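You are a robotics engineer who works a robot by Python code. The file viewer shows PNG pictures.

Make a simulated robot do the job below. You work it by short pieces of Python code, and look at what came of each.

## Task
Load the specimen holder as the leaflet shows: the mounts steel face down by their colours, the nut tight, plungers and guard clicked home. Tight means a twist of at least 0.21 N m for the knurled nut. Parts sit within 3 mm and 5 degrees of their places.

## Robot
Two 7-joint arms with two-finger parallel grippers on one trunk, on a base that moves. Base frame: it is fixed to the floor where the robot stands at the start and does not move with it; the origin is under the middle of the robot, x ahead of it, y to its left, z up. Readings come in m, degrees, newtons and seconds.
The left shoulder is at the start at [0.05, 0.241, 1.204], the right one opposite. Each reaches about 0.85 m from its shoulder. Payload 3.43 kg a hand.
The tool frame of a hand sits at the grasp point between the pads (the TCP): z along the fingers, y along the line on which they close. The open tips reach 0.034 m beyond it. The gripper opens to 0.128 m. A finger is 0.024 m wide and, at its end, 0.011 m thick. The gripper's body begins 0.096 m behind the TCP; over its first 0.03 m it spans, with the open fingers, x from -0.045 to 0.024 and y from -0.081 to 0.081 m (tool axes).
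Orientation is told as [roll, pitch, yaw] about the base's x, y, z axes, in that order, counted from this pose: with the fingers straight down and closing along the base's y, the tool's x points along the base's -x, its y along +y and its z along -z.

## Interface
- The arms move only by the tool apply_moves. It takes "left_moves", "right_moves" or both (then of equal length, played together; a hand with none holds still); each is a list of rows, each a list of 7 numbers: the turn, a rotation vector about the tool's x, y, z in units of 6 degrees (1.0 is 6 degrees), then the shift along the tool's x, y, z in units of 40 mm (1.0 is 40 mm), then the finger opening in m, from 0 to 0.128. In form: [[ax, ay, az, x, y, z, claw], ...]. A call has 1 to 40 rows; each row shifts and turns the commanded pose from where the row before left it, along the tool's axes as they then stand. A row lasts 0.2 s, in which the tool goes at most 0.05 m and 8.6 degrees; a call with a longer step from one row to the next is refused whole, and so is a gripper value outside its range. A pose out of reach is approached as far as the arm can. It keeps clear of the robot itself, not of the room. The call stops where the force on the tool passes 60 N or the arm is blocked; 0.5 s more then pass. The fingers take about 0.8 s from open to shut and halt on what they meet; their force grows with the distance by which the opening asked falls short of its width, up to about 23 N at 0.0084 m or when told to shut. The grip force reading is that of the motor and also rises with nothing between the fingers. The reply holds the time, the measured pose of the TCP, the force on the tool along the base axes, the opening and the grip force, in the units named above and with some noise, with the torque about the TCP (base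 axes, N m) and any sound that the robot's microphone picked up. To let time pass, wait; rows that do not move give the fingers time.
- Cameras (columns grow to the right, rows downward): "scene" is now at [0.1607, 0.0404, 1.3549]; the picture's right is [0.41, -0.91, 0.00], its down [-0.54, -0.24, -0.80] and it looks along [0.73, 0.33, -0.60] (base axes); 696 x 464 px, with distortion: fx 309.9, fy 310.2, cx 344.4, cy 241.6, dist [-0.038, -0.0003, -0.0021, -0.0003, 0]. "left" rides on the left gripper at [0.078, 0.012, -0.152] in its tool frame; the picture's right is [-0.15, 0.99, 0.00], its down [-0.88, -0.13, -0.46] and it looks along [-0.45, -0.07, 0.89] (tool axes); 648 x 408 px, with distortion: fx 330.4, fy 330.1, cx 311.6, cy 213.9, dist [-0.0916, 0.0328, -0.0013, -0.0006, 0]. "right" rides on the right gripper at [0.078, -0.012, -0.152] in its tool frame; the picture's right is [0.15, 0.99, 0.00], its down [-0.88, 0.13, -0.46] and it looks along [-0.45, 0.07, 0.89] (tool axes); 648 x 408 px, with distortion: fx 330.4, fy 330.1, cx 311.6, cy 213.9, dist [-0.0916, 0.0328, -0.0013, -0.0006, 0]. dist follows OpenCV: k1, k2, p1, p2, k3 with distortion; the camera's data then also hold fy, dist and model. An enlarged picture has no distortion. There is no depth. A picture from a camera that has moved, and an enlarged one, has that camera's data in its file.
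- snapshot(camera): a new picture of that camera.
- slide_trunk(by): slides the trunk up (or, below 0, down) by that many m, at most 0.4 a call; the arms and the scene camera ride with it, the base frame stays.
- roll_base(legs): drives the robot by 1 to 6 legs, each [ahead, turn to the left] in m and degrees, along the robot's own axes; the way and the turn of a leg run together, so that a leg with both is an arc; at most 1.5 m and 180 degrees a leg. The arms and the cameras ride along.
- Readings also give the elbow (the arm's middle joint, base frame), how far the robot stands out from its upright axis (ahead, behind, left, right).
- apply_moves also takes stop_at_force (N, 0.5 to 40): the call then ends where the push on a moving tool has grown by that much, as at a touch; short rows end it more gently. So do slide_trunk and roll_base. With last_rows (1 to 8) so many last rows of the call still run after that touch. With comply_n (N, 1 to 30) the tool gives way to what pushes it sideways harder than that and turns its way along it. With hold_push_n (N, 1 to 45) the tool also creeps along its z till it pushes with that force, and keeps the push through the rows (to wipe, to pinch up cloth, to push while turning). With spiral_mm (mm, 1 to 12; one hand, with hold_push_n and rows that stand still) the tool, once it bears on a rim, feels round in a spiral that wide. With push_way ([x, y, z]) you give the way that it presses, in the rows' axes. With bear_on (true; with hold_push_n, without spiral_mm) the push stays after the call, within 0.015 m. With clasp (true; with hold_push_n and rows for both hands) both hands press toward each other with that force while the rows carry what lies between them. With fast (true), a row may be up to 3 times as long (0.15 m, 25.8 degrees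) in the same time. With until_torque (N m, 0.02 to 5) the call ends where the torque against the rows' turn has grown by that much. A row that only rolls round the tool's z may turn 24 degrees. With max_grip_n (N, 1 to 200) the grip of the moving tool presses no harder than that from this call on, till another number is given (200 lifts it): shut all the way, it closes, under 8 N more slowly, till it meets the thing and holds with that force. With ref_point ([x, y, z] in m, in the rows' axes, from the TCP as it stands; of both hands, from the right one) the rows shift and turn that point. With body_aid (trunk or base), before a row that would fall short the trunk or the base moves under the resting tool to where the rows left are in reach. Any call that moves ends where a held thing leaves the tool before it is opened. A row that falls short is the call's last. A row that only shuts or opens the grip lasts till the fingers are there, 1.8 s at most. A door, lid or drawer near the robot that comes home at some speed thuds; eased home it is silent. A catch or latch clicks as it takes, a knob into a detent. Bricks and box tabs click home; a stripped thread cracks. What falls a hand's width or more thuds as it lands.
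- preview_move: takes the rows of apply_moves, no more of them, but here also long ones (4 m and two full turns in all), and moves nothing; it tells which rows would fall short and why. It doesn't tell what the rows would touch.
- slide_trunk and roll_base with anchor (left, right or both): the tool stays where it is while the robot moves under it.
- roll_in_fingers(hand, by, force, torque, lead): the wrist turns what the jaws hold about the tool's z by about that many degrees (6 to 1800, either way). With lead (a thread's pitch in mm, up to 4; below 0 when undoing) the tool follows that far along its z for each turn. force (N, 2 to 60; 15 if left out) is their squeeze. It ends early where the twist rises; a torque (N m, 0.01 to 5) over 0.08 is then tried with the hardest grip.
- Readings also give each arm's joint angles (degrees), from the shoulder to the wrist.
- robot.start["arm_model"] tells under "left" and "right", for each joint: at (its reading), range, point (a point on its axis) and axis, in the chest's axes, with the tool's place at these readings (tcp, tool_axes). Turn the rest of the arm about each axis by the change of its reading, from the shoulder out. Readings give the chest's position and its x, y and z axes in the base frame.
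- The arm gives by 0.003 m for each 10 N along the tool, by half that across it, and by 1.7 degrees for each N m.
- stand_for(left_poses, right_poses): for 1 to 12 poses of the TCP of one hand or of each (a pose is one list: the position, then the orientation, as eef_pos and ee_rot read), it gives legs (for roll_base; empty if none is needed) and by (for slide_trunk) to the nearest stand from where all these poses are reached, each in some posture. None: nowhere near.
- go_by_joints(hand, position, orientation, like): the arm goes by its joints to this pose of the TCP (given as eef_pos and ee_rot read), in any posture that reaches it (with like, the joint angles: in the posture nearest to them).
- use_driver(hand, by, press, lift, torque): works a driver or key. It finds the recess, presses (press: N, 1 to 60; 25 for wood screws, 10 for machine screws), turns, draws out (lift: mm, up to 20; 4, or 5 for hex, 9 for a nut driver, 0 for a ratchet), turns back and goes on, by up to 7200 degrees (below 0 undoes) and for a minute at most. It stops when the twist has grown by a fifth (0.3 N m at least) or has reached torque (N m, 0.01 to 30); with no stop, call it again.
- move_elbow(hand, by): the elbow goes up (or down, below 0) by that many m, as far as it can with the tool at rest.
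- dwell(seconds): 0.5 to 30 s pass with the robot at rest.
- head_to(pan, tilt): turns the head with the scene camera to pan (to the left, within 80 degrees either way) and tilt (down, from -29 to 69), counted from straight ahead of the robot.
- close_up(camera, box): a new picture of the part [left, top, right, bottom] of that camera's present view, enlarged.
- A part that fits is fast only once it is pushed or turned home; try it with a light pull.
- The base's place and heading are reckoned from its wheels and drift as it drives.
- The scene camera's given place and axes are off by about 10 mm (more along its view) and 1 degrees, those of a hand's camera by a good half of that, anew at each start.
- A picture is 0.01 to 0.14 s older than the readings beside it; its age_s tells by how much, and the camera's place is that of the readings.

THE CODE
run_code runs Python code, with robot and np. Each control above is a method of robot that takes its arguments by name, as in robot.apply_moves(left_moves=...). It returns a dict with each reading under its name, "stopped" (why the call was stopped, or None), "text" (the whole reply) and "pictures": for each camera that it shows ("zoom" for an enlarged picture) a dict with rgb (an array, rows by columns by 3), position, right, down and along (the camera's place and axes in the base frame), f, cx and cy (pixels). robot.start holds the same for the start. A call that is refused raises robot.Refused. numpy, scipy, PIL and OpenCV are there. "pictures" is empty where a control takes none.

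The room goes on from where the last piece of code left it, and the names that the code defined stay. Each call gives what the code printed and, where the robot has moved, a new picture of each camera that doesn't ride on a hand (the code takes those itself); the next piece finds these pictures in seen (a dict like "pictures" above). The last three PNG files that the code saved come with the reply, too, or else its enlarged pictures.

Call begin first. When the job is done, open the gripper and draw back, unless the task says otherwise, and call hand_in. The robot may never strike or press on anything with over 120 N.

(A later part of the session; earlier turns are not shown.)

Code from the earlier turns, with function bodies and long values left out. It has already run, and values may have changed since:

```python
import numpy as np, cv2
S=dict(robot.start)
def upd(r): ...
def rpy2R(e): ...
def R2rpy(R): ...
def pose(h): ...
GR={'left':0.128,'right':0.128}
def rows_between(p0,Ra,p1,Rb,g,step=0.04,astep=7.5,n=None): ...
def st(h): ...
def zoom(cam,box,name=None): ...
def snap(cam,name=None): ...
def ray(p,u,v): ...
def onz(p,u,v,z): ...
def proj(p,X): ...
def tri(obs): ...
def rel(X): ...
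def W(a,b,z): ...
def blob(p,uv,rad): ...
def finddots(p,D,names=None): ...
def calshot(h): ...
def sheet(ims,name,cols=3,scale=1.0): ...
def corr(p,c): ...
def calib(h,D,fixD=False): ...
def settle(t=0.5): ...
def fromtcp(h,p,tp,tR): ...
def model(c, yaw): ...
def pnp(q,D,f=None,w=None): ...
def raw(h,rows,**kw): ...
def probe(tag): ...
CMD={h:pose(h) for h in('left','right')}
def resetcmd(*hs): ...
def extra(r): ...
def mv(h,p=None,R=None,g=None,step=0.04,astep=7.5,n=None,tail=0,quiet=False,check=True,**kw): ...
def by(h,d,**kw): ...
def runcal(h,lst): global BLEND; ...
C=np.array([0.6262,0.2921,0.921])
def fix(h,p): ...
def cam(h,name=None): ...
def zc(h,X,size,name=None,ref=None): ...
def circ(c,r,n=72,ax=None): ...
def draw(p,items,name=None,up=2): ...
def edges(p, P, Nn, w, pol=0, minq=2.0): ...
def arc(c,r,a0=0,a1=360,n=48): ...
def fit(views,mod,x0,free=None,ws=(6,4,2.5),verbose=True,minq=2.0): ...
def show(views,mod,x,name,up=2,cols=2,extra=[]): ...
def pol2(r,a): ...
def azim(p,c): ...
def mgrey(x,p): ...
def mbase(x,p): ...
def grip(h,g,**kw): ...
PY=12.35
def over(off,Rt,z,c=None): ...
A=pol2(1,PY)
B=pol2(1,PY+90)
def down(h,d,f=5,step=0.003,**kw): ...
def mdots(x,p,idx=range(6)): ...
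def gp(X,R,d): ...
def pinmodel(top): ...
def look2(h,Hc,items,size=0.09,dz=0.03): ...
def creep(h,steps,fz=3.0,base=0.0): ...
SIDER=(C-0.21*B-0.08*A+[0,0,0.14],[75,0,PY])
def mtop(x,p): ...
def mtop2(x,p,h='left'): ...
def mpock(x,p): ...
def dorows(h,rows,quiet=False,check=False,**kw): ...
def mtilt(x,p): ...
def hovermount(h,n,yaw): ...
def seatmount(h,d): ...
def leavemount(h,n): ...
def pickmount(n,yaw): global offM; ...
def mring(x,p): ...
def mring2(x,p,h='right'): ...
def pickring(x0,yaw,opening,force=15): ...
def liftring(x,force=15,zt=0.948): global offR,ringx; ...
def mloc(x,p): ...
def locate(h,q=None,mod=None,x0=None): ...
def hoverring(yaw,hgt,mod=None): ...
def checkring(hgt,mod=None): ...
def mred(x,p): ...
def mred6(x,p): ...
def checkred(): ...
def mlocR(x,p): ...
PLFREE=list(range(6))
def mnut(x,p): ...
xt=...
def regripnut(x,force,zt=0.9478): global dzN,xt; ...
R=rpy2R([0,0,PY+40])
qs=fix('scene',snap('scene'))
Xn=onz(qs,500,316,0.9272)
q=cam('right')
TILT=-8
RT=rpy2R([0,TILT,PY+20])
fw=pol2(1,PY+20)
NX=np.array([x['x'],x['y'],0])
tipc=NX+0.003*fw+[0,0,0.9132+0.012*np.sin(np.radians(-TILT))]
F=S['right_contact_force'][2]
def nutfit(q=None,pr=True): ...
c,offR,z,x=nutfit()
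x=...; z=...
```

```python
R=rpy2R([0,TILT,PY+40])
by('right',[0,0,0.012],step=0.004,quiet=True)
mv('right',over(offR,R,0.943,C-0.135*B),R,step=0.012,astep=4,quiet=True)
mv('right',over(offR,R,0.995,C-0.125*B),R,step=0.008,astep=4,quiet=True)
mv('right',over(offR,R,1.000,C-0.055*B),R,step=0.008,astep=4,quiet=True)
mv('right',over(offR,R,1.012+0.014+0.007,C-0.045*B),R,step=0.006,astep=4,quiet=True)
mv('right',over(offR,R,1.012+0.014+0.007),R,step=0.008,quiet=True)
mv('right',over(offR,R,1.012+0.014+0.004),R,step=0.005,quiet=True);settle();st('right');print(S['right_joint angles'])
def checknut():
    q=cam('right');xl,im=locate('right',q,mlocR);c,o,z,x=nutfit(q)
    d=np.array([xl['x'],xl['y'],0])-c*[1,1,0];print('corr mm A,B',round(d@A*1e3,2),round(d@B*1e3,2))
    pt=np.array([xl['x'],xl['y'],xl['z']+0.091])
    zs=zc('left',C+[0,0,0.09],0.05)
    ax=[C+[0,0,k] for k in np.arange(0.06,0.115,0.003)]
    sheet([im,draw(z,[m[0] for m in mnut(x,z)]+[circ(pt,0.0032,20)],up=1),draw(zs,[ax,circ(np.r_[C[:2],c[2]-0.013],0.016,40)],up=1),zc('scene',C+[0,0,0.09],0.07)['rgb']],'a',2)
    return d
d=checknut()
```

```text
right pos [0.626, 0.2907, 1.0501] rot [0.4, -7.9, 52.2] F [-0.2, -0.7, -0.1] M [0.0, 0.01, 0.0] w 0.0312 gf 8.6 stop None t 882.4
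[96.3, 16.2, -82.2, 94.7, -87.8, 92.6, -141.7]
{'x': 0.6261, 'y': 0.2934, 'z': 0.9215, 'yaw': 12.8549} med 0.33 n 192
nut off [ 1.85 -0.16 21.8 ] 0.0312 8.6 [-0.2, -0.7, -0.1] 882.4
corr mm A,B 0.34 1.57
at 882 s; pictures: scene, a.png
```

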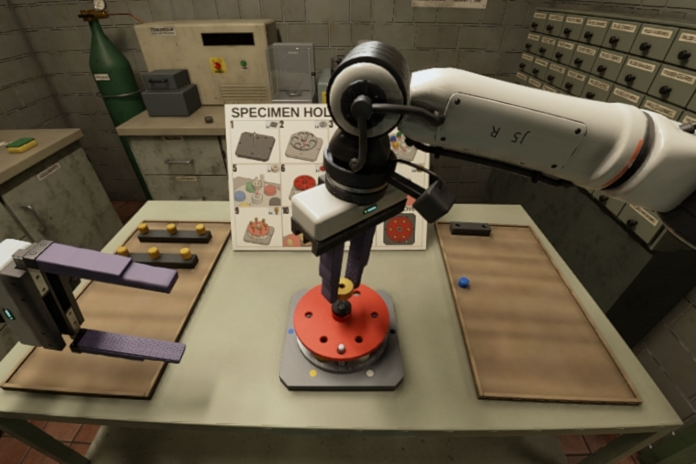

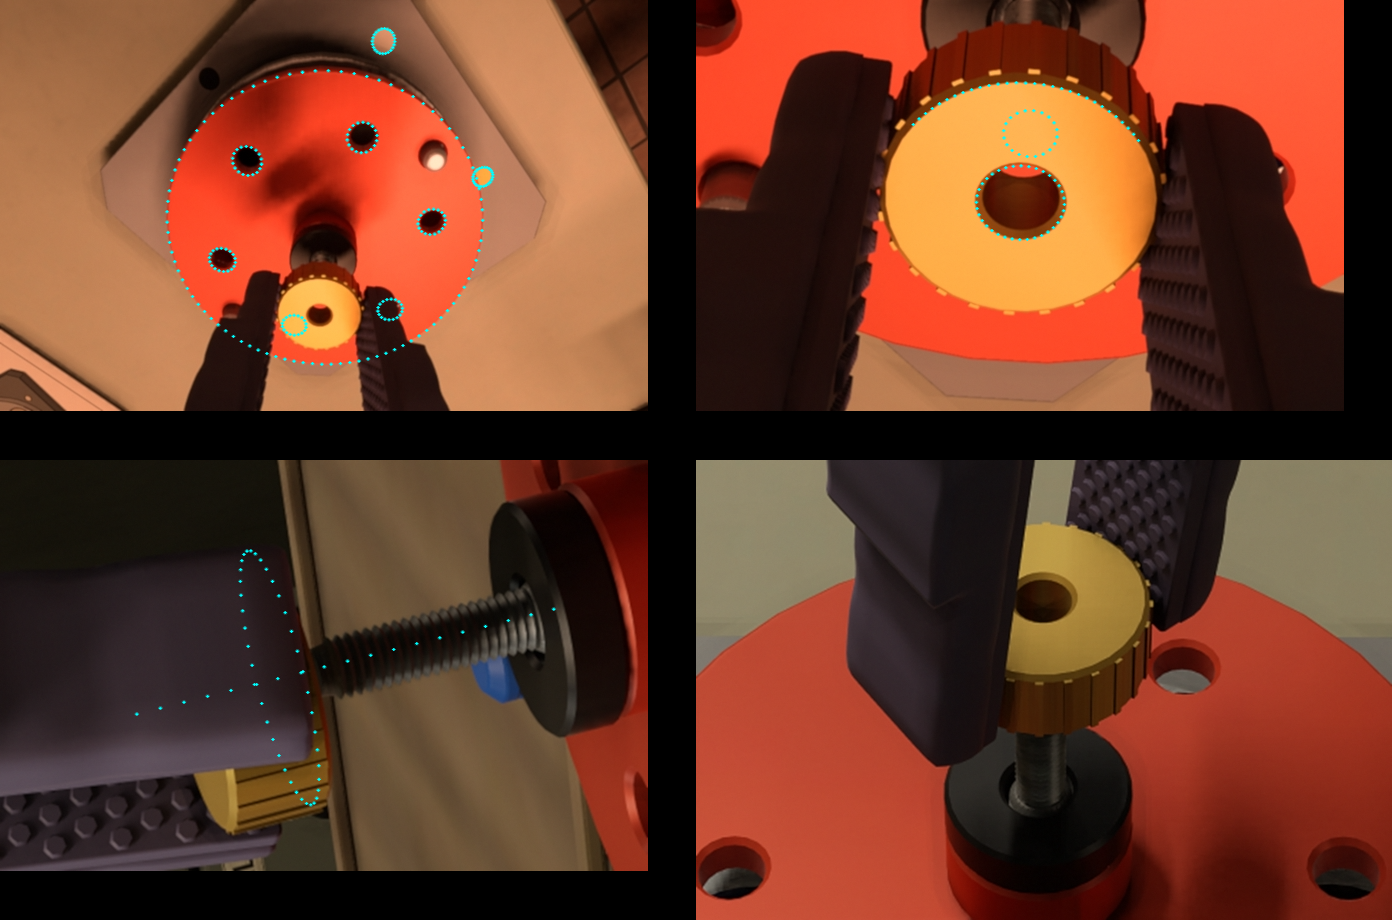

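```python
by('right',0.0012*B,quiet=True)
hit=creep('right',[0.002,0.001,0.001,0.001,0.001,0.001,0.001,0.001,0.001],fz=2.5)
c,o,z,x=nutfit();print(c)
zs=zc('left',C+[0,0,0.09],0.05)
sheet([z['rgb'],zs['rgb'],zc('scene',C+[0,0,0.09],0.07)['rgb']],'a',2)
```

```text
[0.6253 0.292  1.0495] 1.0483 F(A,B,z) [ 0.  -0.7 -1.5] [-0.01, 0.02, 0.02] 0.0312
[0.6253 0.292  1.0484] 1.0467 F(A,B,z) [-0.5 -0.3 -0.5] [0.03, 0.02, 0.02] 0.0312
[0.6253 0.2919 1.0473] 1.0469 F(A,B,z) [-0.4 -0.6  1.7] [-0.01, 0.02, -0.02] 0.0312
[0.6253 0.2918 1.0464] 1.0466 F(A,B,z) [-0.2  0.1  1.4] [-0.06, 0.01, 0.03] 0.0312
[0.6254 0.2919 1.0453] 1.0442 F(A,B,z) [-0.5 -2.8 -0.4] [-0.08, -0.02, 0.02] 0.0312
[0.6254 0.292  1.0443] 1.0441 F(A,B,z) [ 0.2 -1.1 -0.7] [0.0, -0.02, 0.03] 0.0312
[0.6254 0.2919 1.0433] 1.0439 F(A,B,z) [-0.3 -2.2 -0.3] [-0.1, -0.05, 0.0] 0.0312
[0.6253 0.2919 1.0423] 1.0427 F(A,B,z) [-0.  -3.   0.6] [-0.07, -0.01, -0.03] 0.0312
[0.6253 0.292  1.0414] 1.0418 F(A,B,z) [-0.6 -1.9  1.1] [-0.07, 0.01, 0.02] 0.0312
nut off [ 1.84 -0.15 21.8 ] 0.0312 8.2 [-0.2, -2.0, 1.1] 891.2
[0.62609575 0.29284619 1.0195334 ]
at 891 s; pictures: scene, a.png
```

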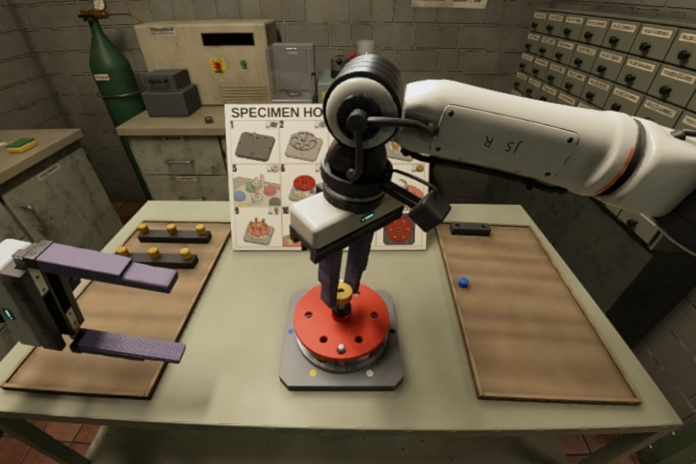

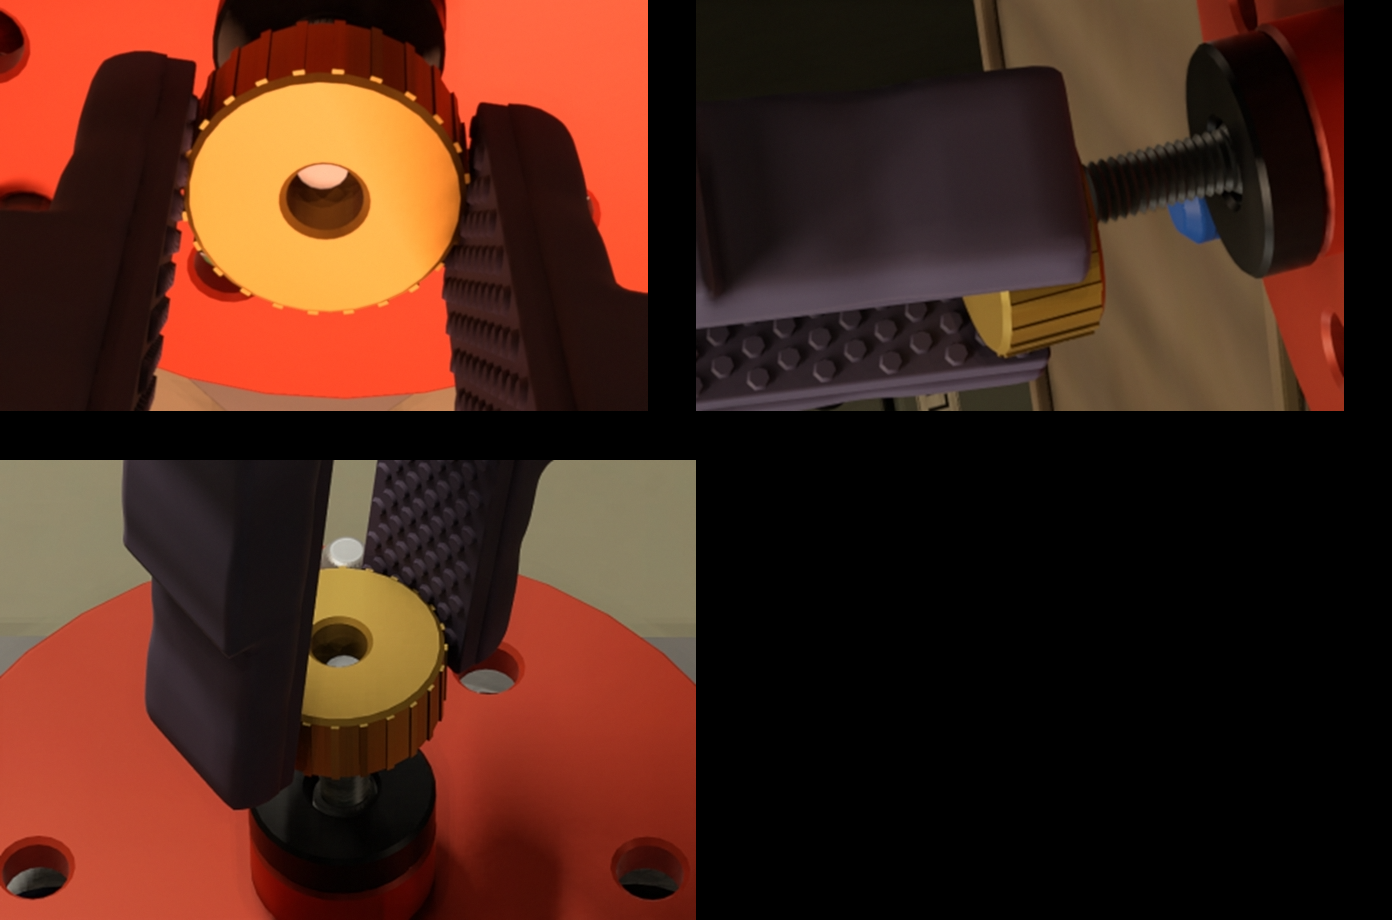

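```python
by('right',-0.0005*B,quiet=True)
hit=creep('right',[0.001,0.001]+[0.0015]*14,fz=3)
c,o,z,x=nutfit();print(c)
zs=zc('left',C+[0,0,0.08],0.05)
sheet([z['rgb'],zs['rgb'],zc('scene',C+[0,0,0.08],0.07)['rgb']],'a',2)
```

```text
[0.6254 0.2917 1.0403] 1.0389 F(A,B,z) [-0.8 -0.5 -0.4] [-0.02, 0.04, 0.0] 0.0312
[0.6255 0.2917 1.0392] 1.0386 F(A,B,z) [ 0.3 -0.6 -1.2] [0.03, 0.03, 0.03] 0.0312
[0.6255 0.2917 1.0377] 1.0368 F(A,B,z) [-2.4 -2.2 -1.3] [-0.02, 0.04, -0.02] 0.0312
[0.6257 0.2916 1.0362] 1.0372 F(A,B,z) [-0.4  0.4 -1.2] [0.0, 0.01, 0.03] 0.0312
[0.6257 0.2916 1.0347] 1.0346 F(A,B,z) [ 0.5  0.6 -0.8] [0.01, -0.02, -0.01] 0.0312
[0.6257 0.2916 1.0331] 1.032 F(A,B,z) [-2.  -1.  -0.2] [-0.09, 0.03, 0.02] 0.0312
[0.6256 0.2915 1.0316] 1.0316 F(A,B,z) [-3.2 -0.7  1. ] [-0.03, 0.05, 0.02] 0.0312
[0.6257 0.2915 1.0301] 1.0299 F(A,B,z) [-0.8 -1.4  0.4] [-0.02, 0.01, 0.01] 0.0312
[0.6258 0.2914 1.0286] 1.029 F(A,B,z) [ 0.2 -0.  -1.4] [0.0, 0.0, 0.01] 0.0312
[0.6258 0.2914 1.0272] 1.0276 F(A,B,z) [-0.2 -1.7 -0.5] [-0.02, -0.01, 0.04] 0.0312
[0.6258 0.2913 1.0257] 1.0258 F(A,B,z) [-1.6 -0.7 -0.1] [-0.07, 0.01, 0.03] 0.0312
[0.6258 0.2913 1.0243] 1.0258 F(A,B,z) [-2.2 -1.3  2.4] [-0.07, 0.03, 0.05] 0.0312
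[0.6258 0.2913 1.0228] 1.0258 F(A,B,z) [-2.9 -1.4  5.8] [-0.1, 0.06, 0.0] 0.0312
nut off [ 2.23 -0.14 21.74] 0.0312 8.4 [-2.5, -2.0, 5.8] 903.2
[0.62630434 0.29178489 1.00097466]
at 903 s; pictures: scene, a.png
```

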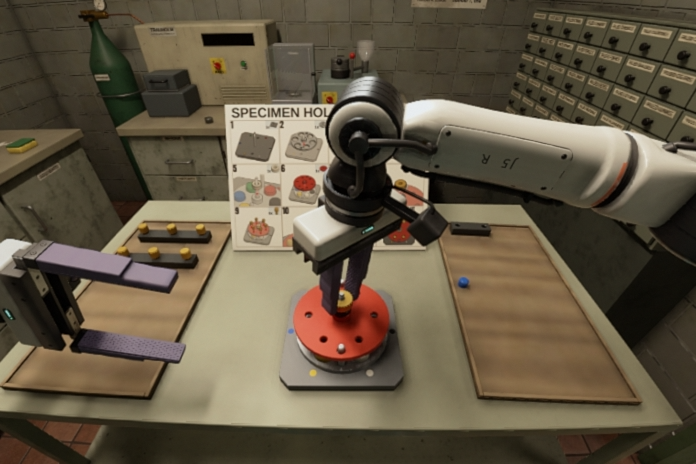

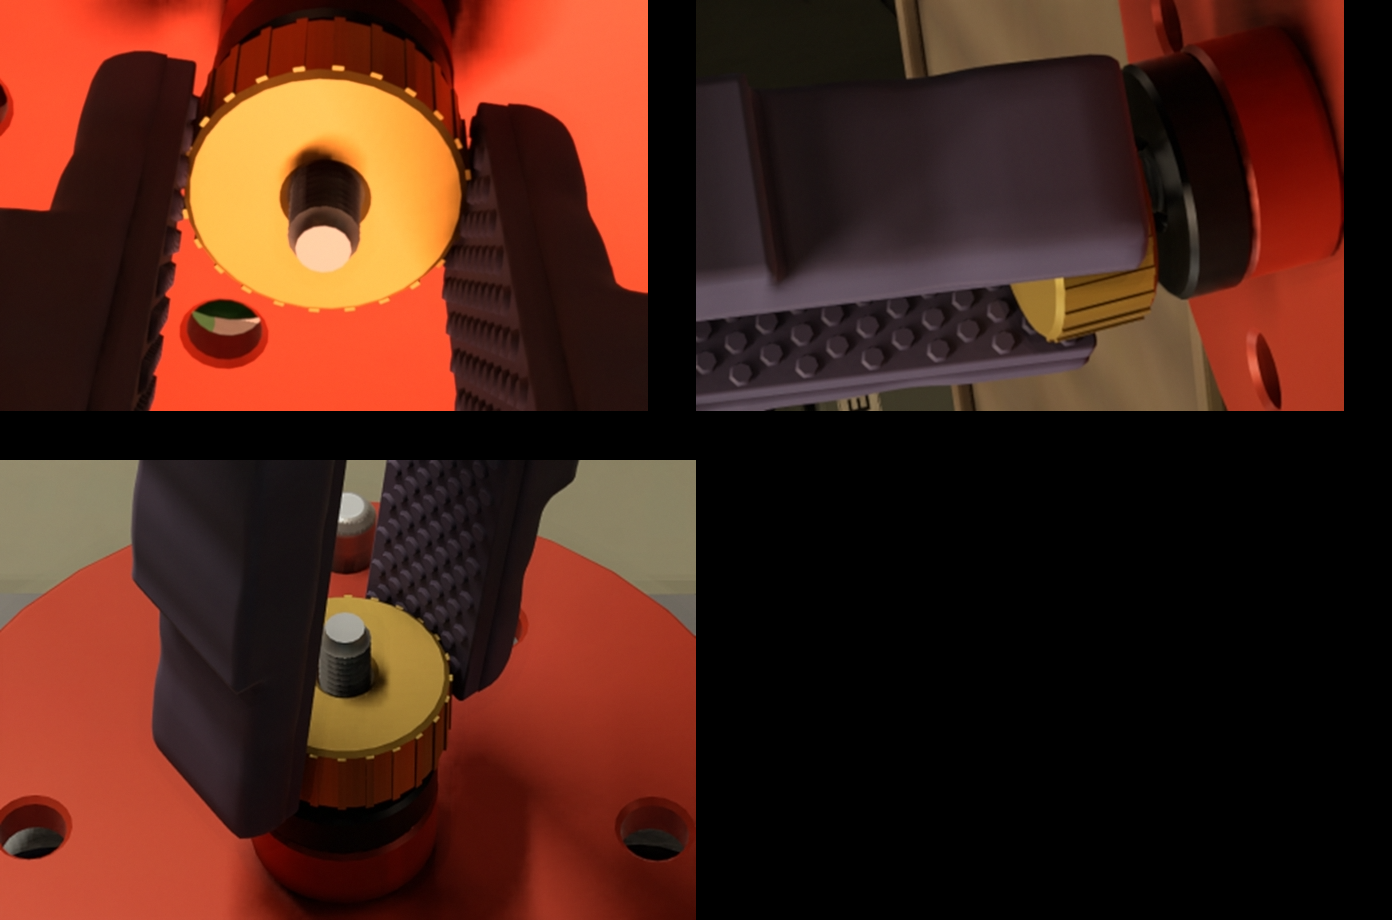

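```python
by('right',[0,0,0.002]-0.0004*A,quiet=True)
grip('right',0.046,quiet=True);settle()
R=rpy2R([0,0,PY+55]);Np=np.array([c[0],c[1],1.003])
mv('right',Np+[0,0,0.026],R,quiet=True,astep=4);settle();print(S['right_joint angles'])
offR=CMD['right'][1].T@(Np-CMD['right'][0])
q=cam('right');xl,im=locate('right',q,mlocR)
def mnut(x,p):
    c=np.array([x['x'],x['y'],x['z']]);az=azim(p,c)
    return [(*arc(c,x['R'],az-60,az+60,n=30),-1),(*arc(c,0.0160,az+120,az+240,n=30),0)]
c,o,z,x=nutfit(q);print(c)
zs=zc('left',C+[0,0,0.075],0.05)
sheet([im,draw(z,[m[0] for m in mnut(x,z)]+[circ(np.r_[c[:2],1.012],0.0032,20)],up=1),zs['rgb'],zc('scene',C+[0,0,0.08],0.07)['rgb']],'a',2)
```

```text
[94.9, 11.1, -84.5, 86.2, -85.6, 96.7, -160.0]
{'x': 0.6257, 'y': 0.2924, 'z': 0.921, 'yaw': 12.7651} med 0.45 n 190
nut off [ 0.58  0.35 25.97] 0.0465 0.0 [0.4, 0.0, 1.0] 907.2
[0.62585584 0.29144546 1.003     ]
at 907 s; pictures: scene, a.png
```

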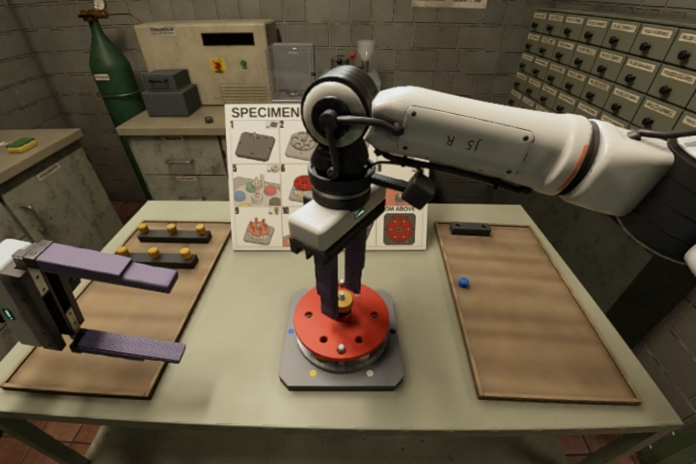

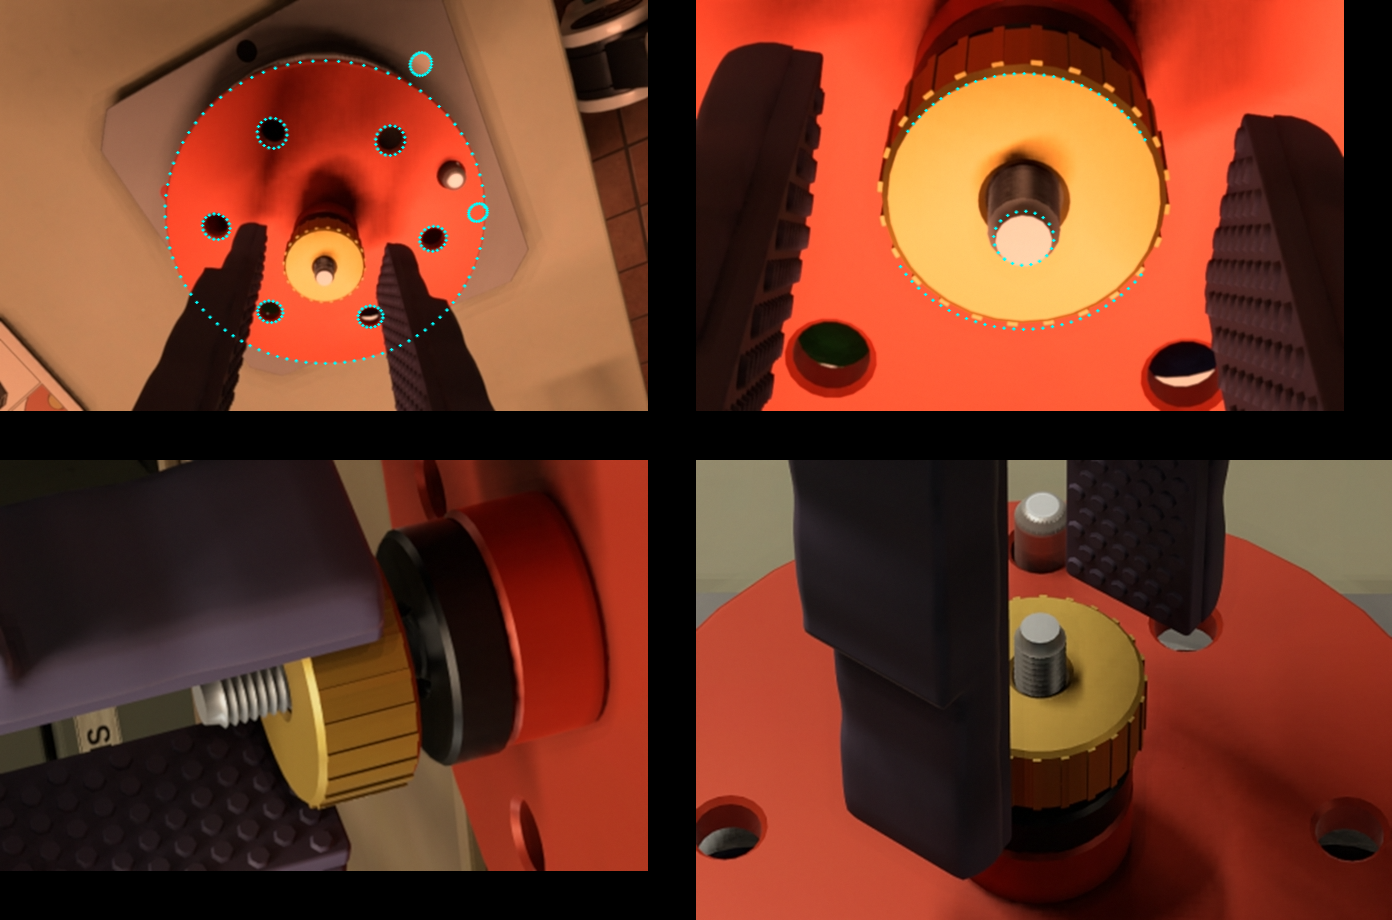

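```python
mv('right',[0.6258,0.2918,1.025],quiet=True)
grip('right',0.0,max_grip_n=200,quiet=True);settle();st('right')
by('right',[0,0,-0.0009],quiet=True,tail=3);st('right')
def turn(deg,per=15,lead=0.00125,tail=3,**kw):
    n=int(np.ceil(abs(deg)/per));a=deg/n
    r=dorows('right',[[0,0,a/6,0,0,lead*a/360/0.04,GR['right']]]*n+[[0,0,0,0,0,0,GR['right']]]*tail,quiet=True,**kw)
    print('j7',S['right_joint angles'][6],'z',round(CMD['right'][0][2],4),S['right_eef_pos'][2],'F',S['right_contact_force'],'M',S['right_moment'],S['right_grip_width'])
    return r
for i in range(5):
    r=turn(60,until_torque=0.12)
    if r['stopped'] or np.linalg.norm(S['right_contact_force'])>12:break
zs=zc('left',C+[0,0,0.075],0.05,'a')
```

```text
right pos [0.6257, 0.2924, 1.0251] rot [-0.1, -0.1, 67.4] F [1.8, -0.1, 0.1] M [0.0, -0.02, -0.01] w 0.0312 gf 23.2 stop None t 909.3
right pos [0.6257, 0.2924, 1.0251] rot [-0.1, -0.1, 67.4] F [0.6, -0.2, 2.1] M [-0.02, 0.0, 0.0] w 0.0312 gf 23.3 stop None t 910.2
j7 -99.9 z 1.0241 1.0249 F [0.0, -0.9, 1.9] M [0.0, 0.02, 0.04] 0.0312
j7 -40.2 z 1.0239 1.0247 F [0.3, -0.1, 4.8] M [-0.05, 0.02, 0.03] 0.0312
j7 20.0 z 1.0236 1.0234 F [2.2, 0.8, 4.8] M [0.0, 0.06, 0.02] 0.0312
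j7 79.7 z 1.0234 1.0232 F [3.2, -0.3, 5.0] M [0.02, 0.03, 0.02] 0.0312
j7 139.4 z 1.0232 1.0229 F [2.0, 0.5, 3.4] M [-0.03, 0.01, 0.01] 0.0312
at 918 s; pictures: scene, a.png
```

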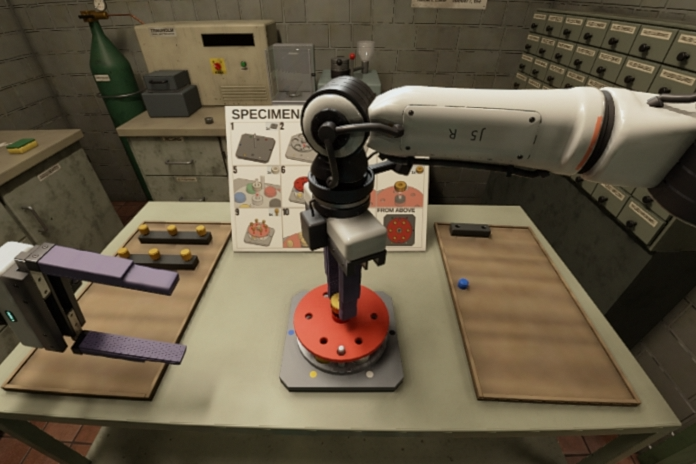

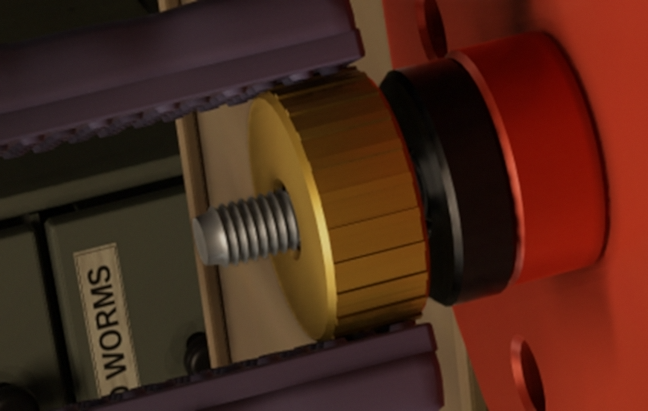

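```python
def back(deg):
    by('right',[0,0,max(0,S['right_contact_force'][2])*0.0002],quiet=True)
    grip('right',0.044,quiet=True)
    n=int(np.ceil(deg/20));dorows('right',[[0,0,-deg/n/6,0,0,0,0.044]]*n,quiet=True)
    grip('right',0.0,quiet=True);settle()
ims=[]
for k in range(4):
    back(300)
    by('right',[0,0,-0.0005],quiet=True)
    for i in range(3):
        r=turn(100,per=10,until_torque=0.10)
        if r['stopped'] or np.linalg.norm(S['right_contact_force'])>12 or abs(S['right_moment'][2])>0.1:break
    ims.append(zc('left',C+[0,0,0.075],0.05)['rgb'])
    if r['stopped'] or np.linalg.norm(S['right_contact_force'])>12 or abs(S['right_moment'][2])>0.1:break
sheet(ims,'a',2)
```

```text
j7 -59.8 z 1.0227 1.0219 F [-0.4, -1.0, -0.5] M [0.01, 0.0, -0.01] 0.031
j7 40.1 z 1.0223 1.021 F [3.1, -0.3, 0.9] M [-0.05, 0.03, 0.03] 0.031
j7 139.2 z 1.0218 1.0206 F [3.2, 0.9, 0.3] M [-0.01, 0.06, 0.0] 0.031
j7 -60.2 z 1.021 1.021 F [-0.5, 0.1, 0.2] M [0.0, -0.01, -0.04] 0.0311
j7 40.0 z 1.0206 1.0206 F [2.8, 0.7, 0.6] M [-0.02, 0.01, 0.01] 0.0311
j7 138.8 z 1.0204 1.021 F [0.1, 0.2, 0.5] M [0.03, 0.02, -0.03] 0.0311
j7 -59.8 z 1.02 1.0212 F [0.7, -0.3, 0.5] M [0.07, 0.04, -0.02] 0.0311
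j7 39.9 z 1.0197 1.0209 F [3.0, 1.0, 0.4] M [-0.03, 0.0, -0.01] 0.0311
j7 139.5 z 1.0195 1.0206 F [2.0, 0.3, -0.9] M [0.01, 0.02, 0.05] 0.0311
j7 -60.1 z 1.0193 1.0216 F [0.5, 0.2, 0.8] M [0.06, 0.05, -0.02] 0.0309
  >> ['stopped in row 4 (right hand): the torque grew by the amount asked; the commanded pose is now the measured one']
j7 -27.0 z 1.0215 1.0215 F [1.2, -1.0, -0.3] M [-0.03, -0.01, -0.06] 0.0308
at 976 s; pictures: scene, a.png
```

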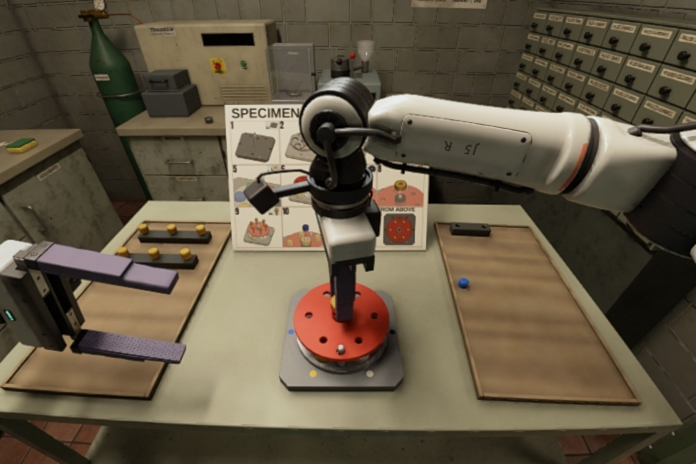

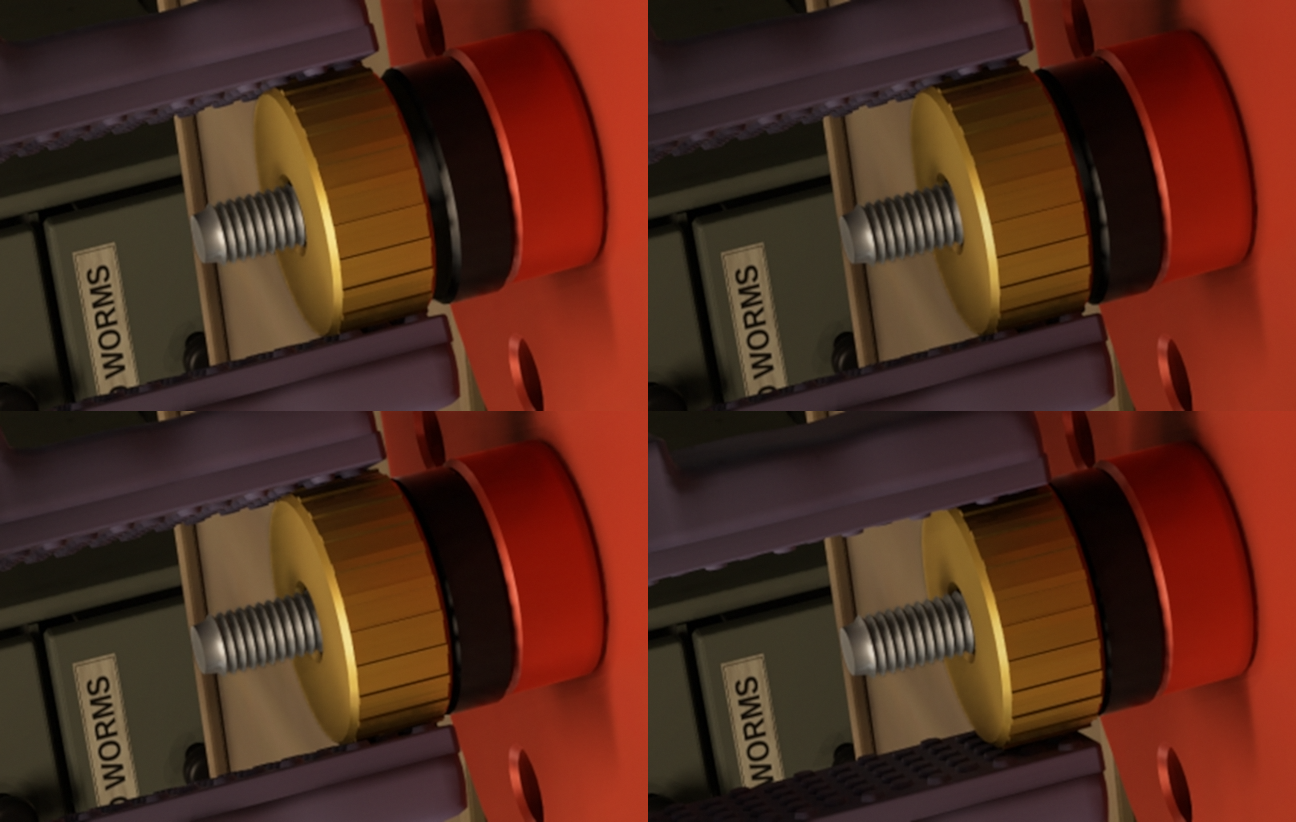

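```python
def tq(n=4):
    v=[]
    for i in range(n): settle(0.5);v.append(S['right_moment'][2])
    return np.mean(v)
print('start',tq())
for i in range(14):
    turn(2,per=1,tail=2);t=tq(3);print('   twist',round(t,3))
    if t>0.27:break
```

```text
start -0.0375
j7 -25.3 z 1.0215 1.0215 F [0.2, 0.4, 0.2] M [0.02, 0.0, 0.06] 0.0308
   twist 0.043
j7 -23.2 z 1.0215 1.0215 F [0.7, -0.7, 0.3] M [0.0, 0.02, -0.04] 0.0308
   twist -0.013
j7 -21.4 z 1.0215 1.0215 F [0.3, 0.3, -0.1] M [-0.01, -0.01, 0.06] 0.0308
   twist 0.027
j7 -19.3 z 1.0215 1.0215 F [0.0, -0.1, 0.0] M [0.01, 0.0, 0.03] 0.0308
   twist -0.007
j7 -17.4 z 1.0215 1.0215 F [-0.2, -0.5, 0.1] M [0.03, 0.01, 0.07] 0.0308
   twist 0.05
j7 -15.4 z 1.0215 1.0214 F [0.2, -0.1, 0.3] M [0.01, -0.03, 0.05] 0.0308
   twist 0.073
j7 -13.5 z 1.0215 1.0214 F [0.4, 0.1, 0.3] M [0.02, -0.01, 0.09] 0.0308
   twist 0.067
j7 -11.4 z 1.0214 1.0214 F [0.4, 0.8, 0.2] M [-0.02, 0.0, 0.08] 0.0308
   twist 0.06
j7 -9.6 z 1.0214 1.0214 F [0.2, -0.3, 0.3] M [0.0, 0.02, 0.1] 0.0308
   twist 0.047
j7 -7.5 z 1.0214 1.0214 F [-0.4, 0.5, 0.5] M [-0.02, 0.02, 0.05] 0.0308
   twist 0.043
j7 -5.4 z 1.0214 1.0214 F [0.1, 0.4, -0.1] M [0.04, 0.02, 0.03] 0.0308
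   twist 0.05
j7 -3.6 z 1.0214 1.0214 F [0.0, -1.0, 0.0] M [-0.03, -0.02, 0.11] 0.0308
   twist 0.043
j7 -1.6 z 1.0214 1.0214 F [-0.4, 0.8, -0.5] M [-0.01, -0.01, 0.05] 0.0308
   twist 0.07
j7 0.4 z 1.0214 1.0214 F [0.4, 0.1, 0.0] M [-0.01, 0.03, 0.09] 0.0308
   twist 0.057
at 1011 s; pictures: scene
```

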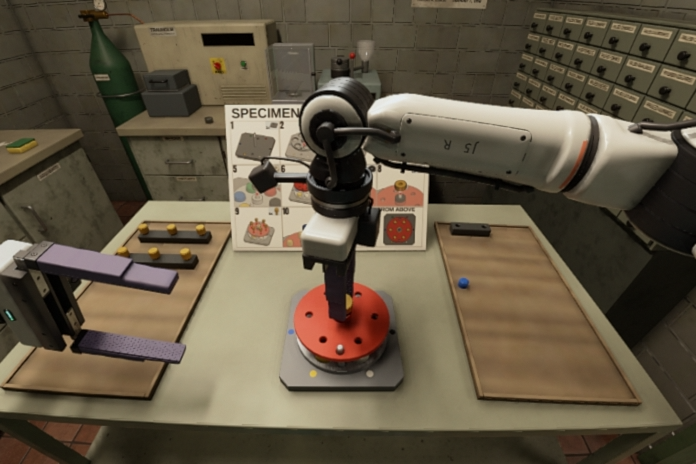

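```python
ims=[zc('right',CMD['right'][0]-[0,0,0.022],0.045)['rgb']]
for i in range(6):
    r=turn(10,per=2,tail=0,until_torque=0.22);t=tq(3);print('   twist',round(t,3))
    if i%2==1 or r['stopped']:ims.append(zc('right',CMD['right'][0]-[0,0,0.022],0.045)['rgb'])
    if t>0.27 or r['stopped']:break
sheet(ims,'a',2)
```

```text
j7 10.2 z 1.0214 1.0213 F [1.1, 0.0, 0.3] M [0.05, 0.04, 0.15] 0.0308
   twist 0.063
j7 20.2 z 1.0213 1.0213 F [0.3, 0.6, 0.6] M [0.01, -0.12, 0.16] 0.0308
   twist 0.08
j7 30.2 z 1.0213 1.0213 F [2.6, 0.4, 0.0] M [0.03, -0.03, 0.17] 0.0308
   twist 0.097
j7 40.4 z 1.0213 1.0213 F [3.3, -0.3, 1.1] M [0.11, 0.03, 0.22] 0.0309
   twist 0.053
j7 50.3 z 1.0212 1.0213 F [1.6, 0.3, 0.4] M [0.01, -0.04, 0.24] 0.0308
   twist 0.103
j7 60.3 z 1.0212 1.0212 F [4.2, 0.3, 0.5] M [0.01, -0.03, 0.25] 0.0308
   twist 0.127
at 1032 s; pictures: scene, a.png
```

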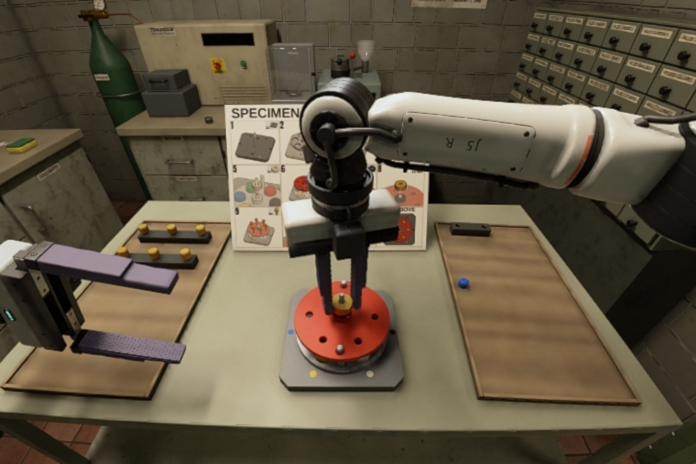

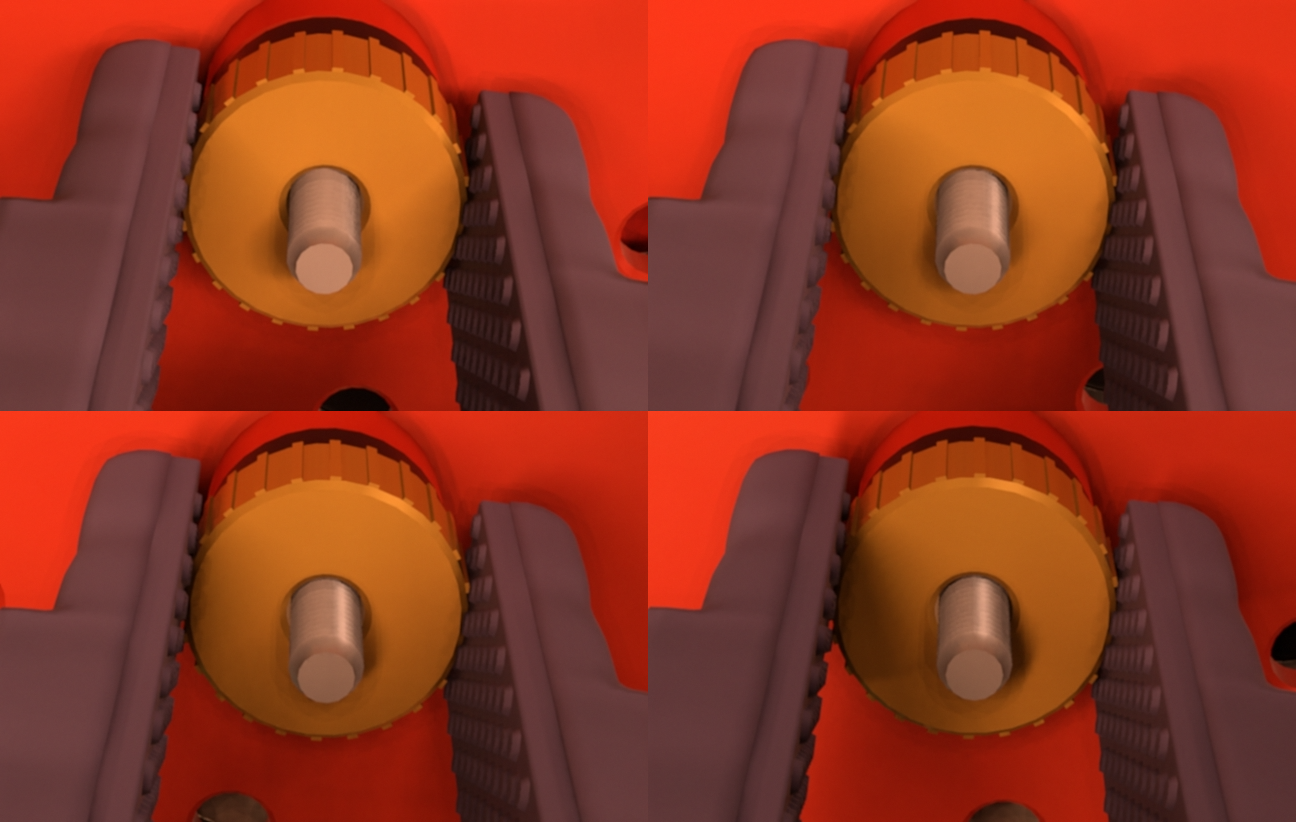

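```python
for i in range(6):
    r=turn(8,per=2,tail=0,until_torque=0.35);m=S['right_moment'][2];settle()
    if m>=0.31 or r['stopped']:break
ims.append(zc('right',CMD['right'][0]-[0,0,0.022],0.045)['rgb'])
sheet(ims[-2:]+[zc('left',C+[0,0,0.075],0.05)['rgb']],'a',2)
```

```text
j7 67.7 z 1.0212 1.0212 F [1.1, -0.2, -0.1] M [0.0, -0.03, 0.29] 0.0308
j7 75.8 z 1.0211 1.0212 F [0.1, -1.8, 0.6] M [0.03, -0.04, 0.34] 0.0308
at 1036 s; pictures: scene, a.png
```

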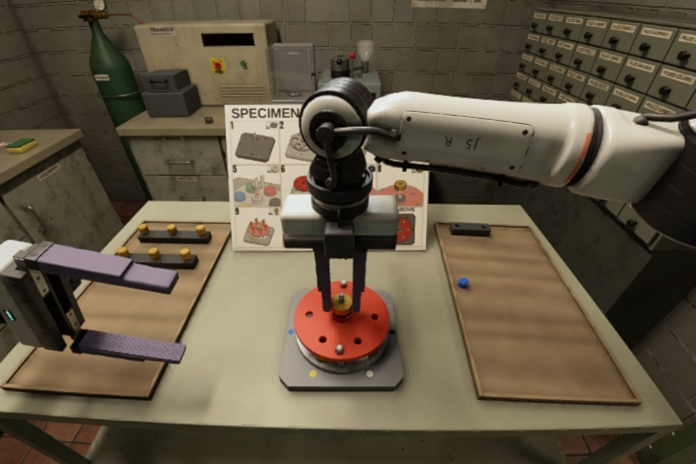

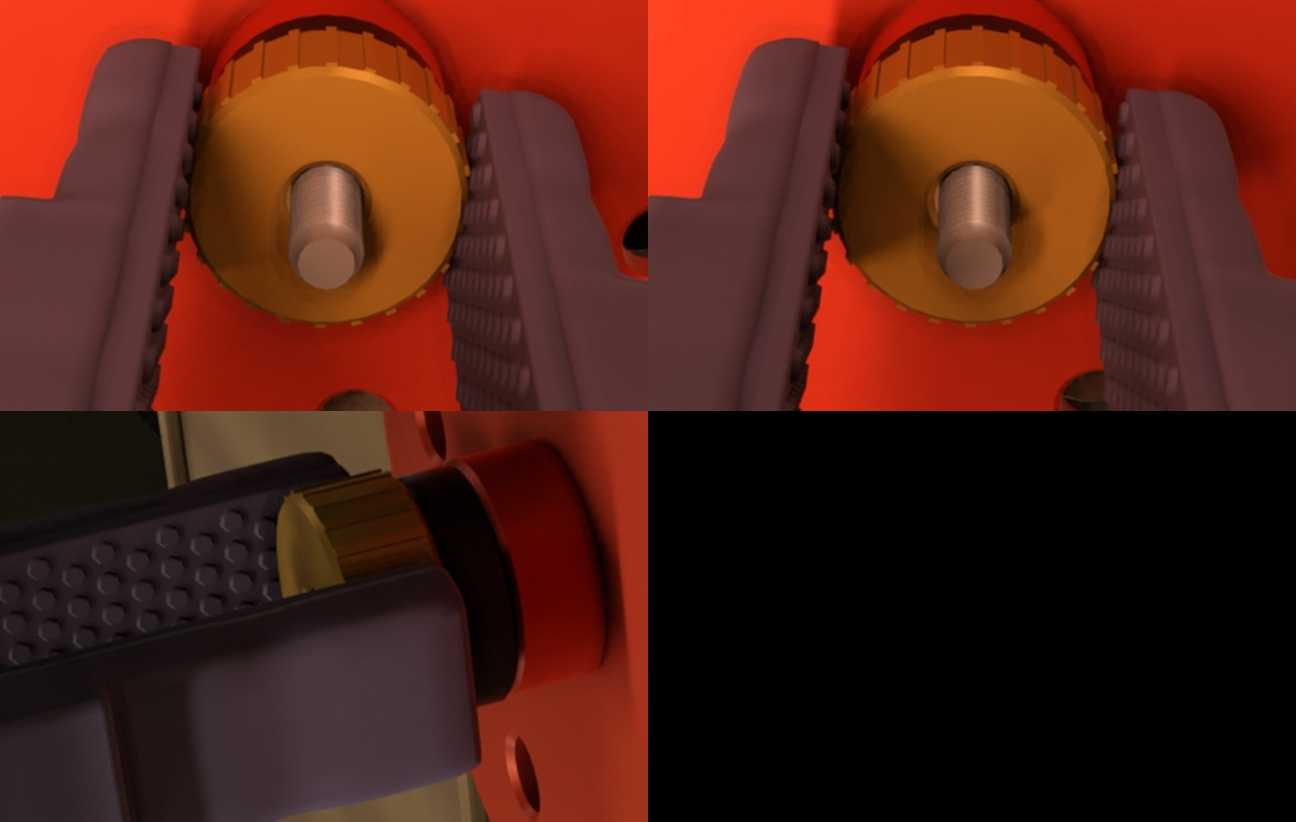

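```python
grip('right',0.048,quiet=True)
by('right',[0,0,0.06],step=0.015,quiet=True)
dorows('right',[[0,0,-18/6,0,0,0,0.1]]*10,quiet=True)
zs=zc('left',C+[0,0,0.05],0.15)
mv('right',C-0.24*B-0.08*A+[0,0,0.19],[0,0,PY],g=0.128,quiet=True)
mv('right',C-0.24*B-0.08*A+[0,0,0.19],[40,0,PY],quiet=True)
mv('right',*SIDER,quiet=True);print(rel(S['right_elbow']))
mv('left',C+0.24*B-0.06*A+[0,0,0.19],[-35,0,PY],quiet=True);print(rel(S['left_elbow']))
mv('left',W(0.5,0.35,1.09),[0,0,PY+10],quiet=True);print(rel(S['left_elbow']))
VQ=[]
for pp,e in [(W(0.62,0.39,1.03),[0,-15,PY+5]),(W(0.62,0.33,1.03),[10,-22,PY+25]),(W(0.62,0.42,1.02),[-15,-30,PY+15])]:
    try:
        mv('left',pp,e,quiet=True);settle(1);print(rel(S['left_elbow']),S['left_joint angles'])
        VQ.append(zc('left',W(0.67,0.39,0.94),0.16))
    except RuntimeError as ex:print(ex)
sheet([v['rgb'] for v in VQ]+[zs['rgb']],'a',2)
```

```text
[ 0.089 -0.54   1.123]
[0.189 0.505 1.117]
[0.25  0.48  1.212]
[0.275 0.461 1.196] [85.2, 48.4, -71.9, 68.5, -104.9, 88.5, -156.0]
[0.311 0.421 1.202] [87.1, 38.2, -78.1, 75.3, -119.0, 97.3, -119.1]
[0.203 0.51  1.178] [75.3, 63.9, -67.2, 81.6, -100.0, 65.5, -151.9]
at 1056 s; pictures: scene, a.png
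```

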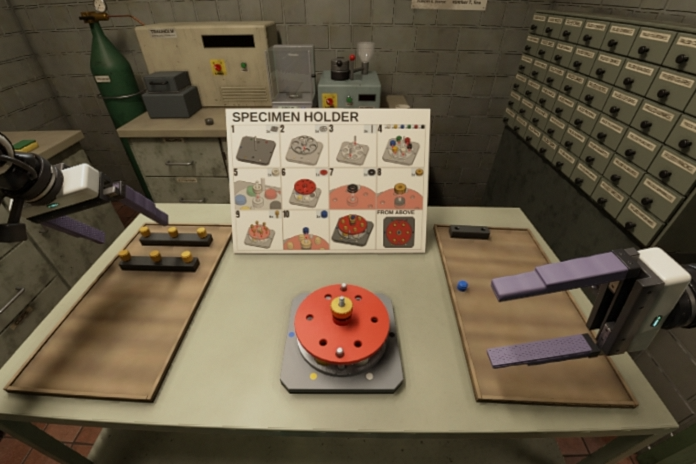

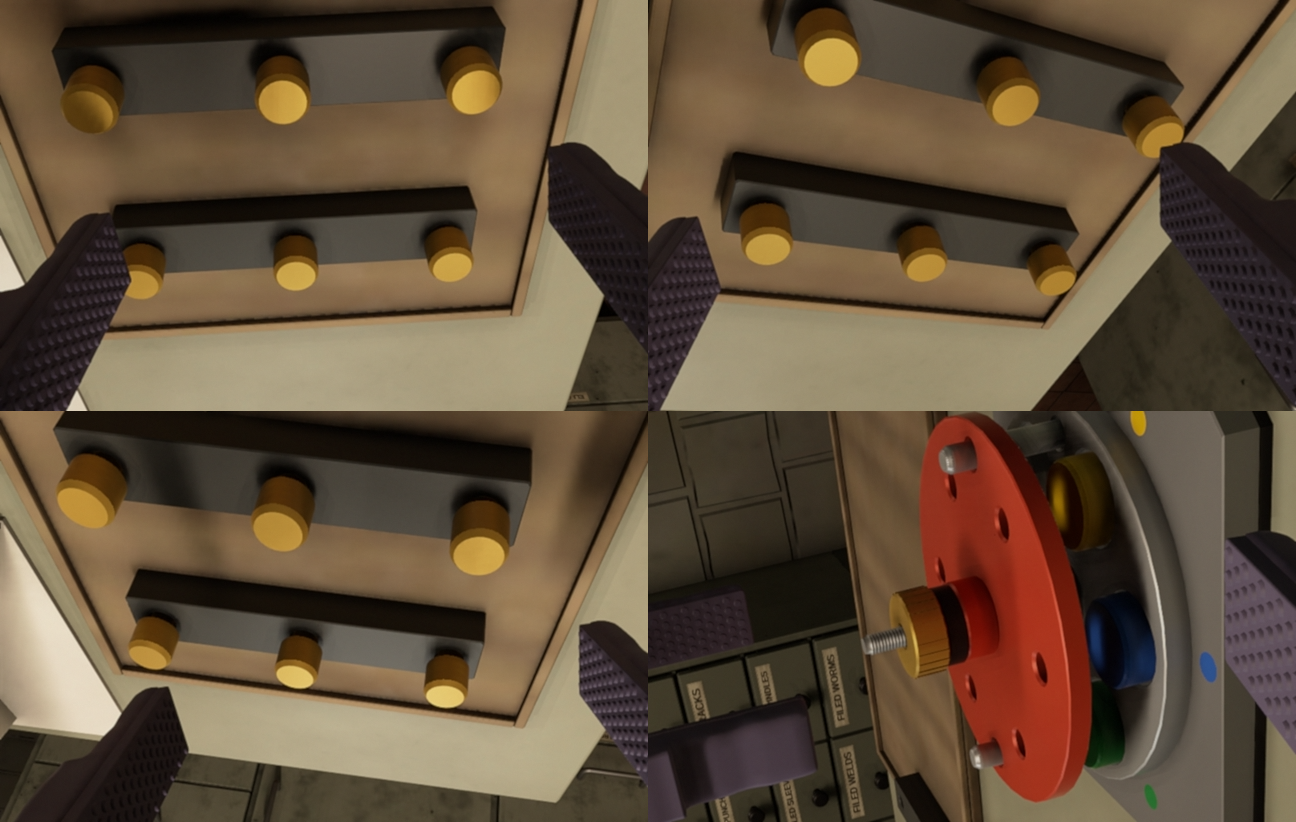

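```python
mv('left',W(0.5,0.3,1.09),[0,0,PY+10],quiet=True)
VV=[]
for pp,e in [(C+[0,0,0.15]-0.01*A,[0,0,PY]),(C+[0,0,0.15]+0.01*B,[0,0,PY+90]),(C+[0,0,0.15]-0.04*A,[0,-25,PY])]:
    mv('left',pp,e,g=0.128,quiet=True);settle(1);VV.append(zc('left',C+[0,0,0.025],0.2))
def mplate(x,p):
    t=np.array([x['x'],x['y'],x['z']])
    return [(*arc(t,0.0726,n=90),0)]+[(*arc(t+pol2(0.0498,x['yaw']+30+60*i),0.0062,n=18),1) for i in PLFREE]
ims=[]
for v in VV:
    x1=fit([v],mplate,dict(x=C[0],y=C[1],z=0.9635,yaw=PY-2),ws=(5,2.5,1.5))
    x2=fit([v],mdots,dict(x=C[0],y=C[1],z=C[2],yaw=PY,rd=0.005),free=['x','y','yaw'],ws=(4,2,1.5))
    ims.append(draw(v,[m[0] for m in mplate(x1,v)+mdots(x2,v)],up=1))
sheet(ims+[zc('scene',C+[0,0,0.04],0.16)['rgb']],'a',2)
```

```text
{'x': 0.6263, 'y': 0.2906, 'z': 0.9658, 'yaw': 9.4161} med 0.28 n 179
{'x': 0.6267, 'y': 0.291, 'z': 0.921, 'yaw': 11.8327, 'rd': 0.005} med 0.25 n 71
{'x': 0.6262, 'y': 0.2916, 'z': 0.9658, 'yaw': 9.7598} med 0.27 n 184
{'x': 0.6262, 'y': 0.2921, 'z': 0.921, 'yaw': 12.3119, 'rd': 0.005} med 0.31 n 68
{'x': 0.6262, 'y': 0.2917, 'z': 0.9657, 'yaw': 9.6602} med 0.32 n 174
{'x': 0.6268, 'y': 0.2922, 'z': 0.921, 'yaw': 12.0869, 'rd': 0.005} med 0.28 n 80
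at 1070 s; pictures: scene, a.png
```

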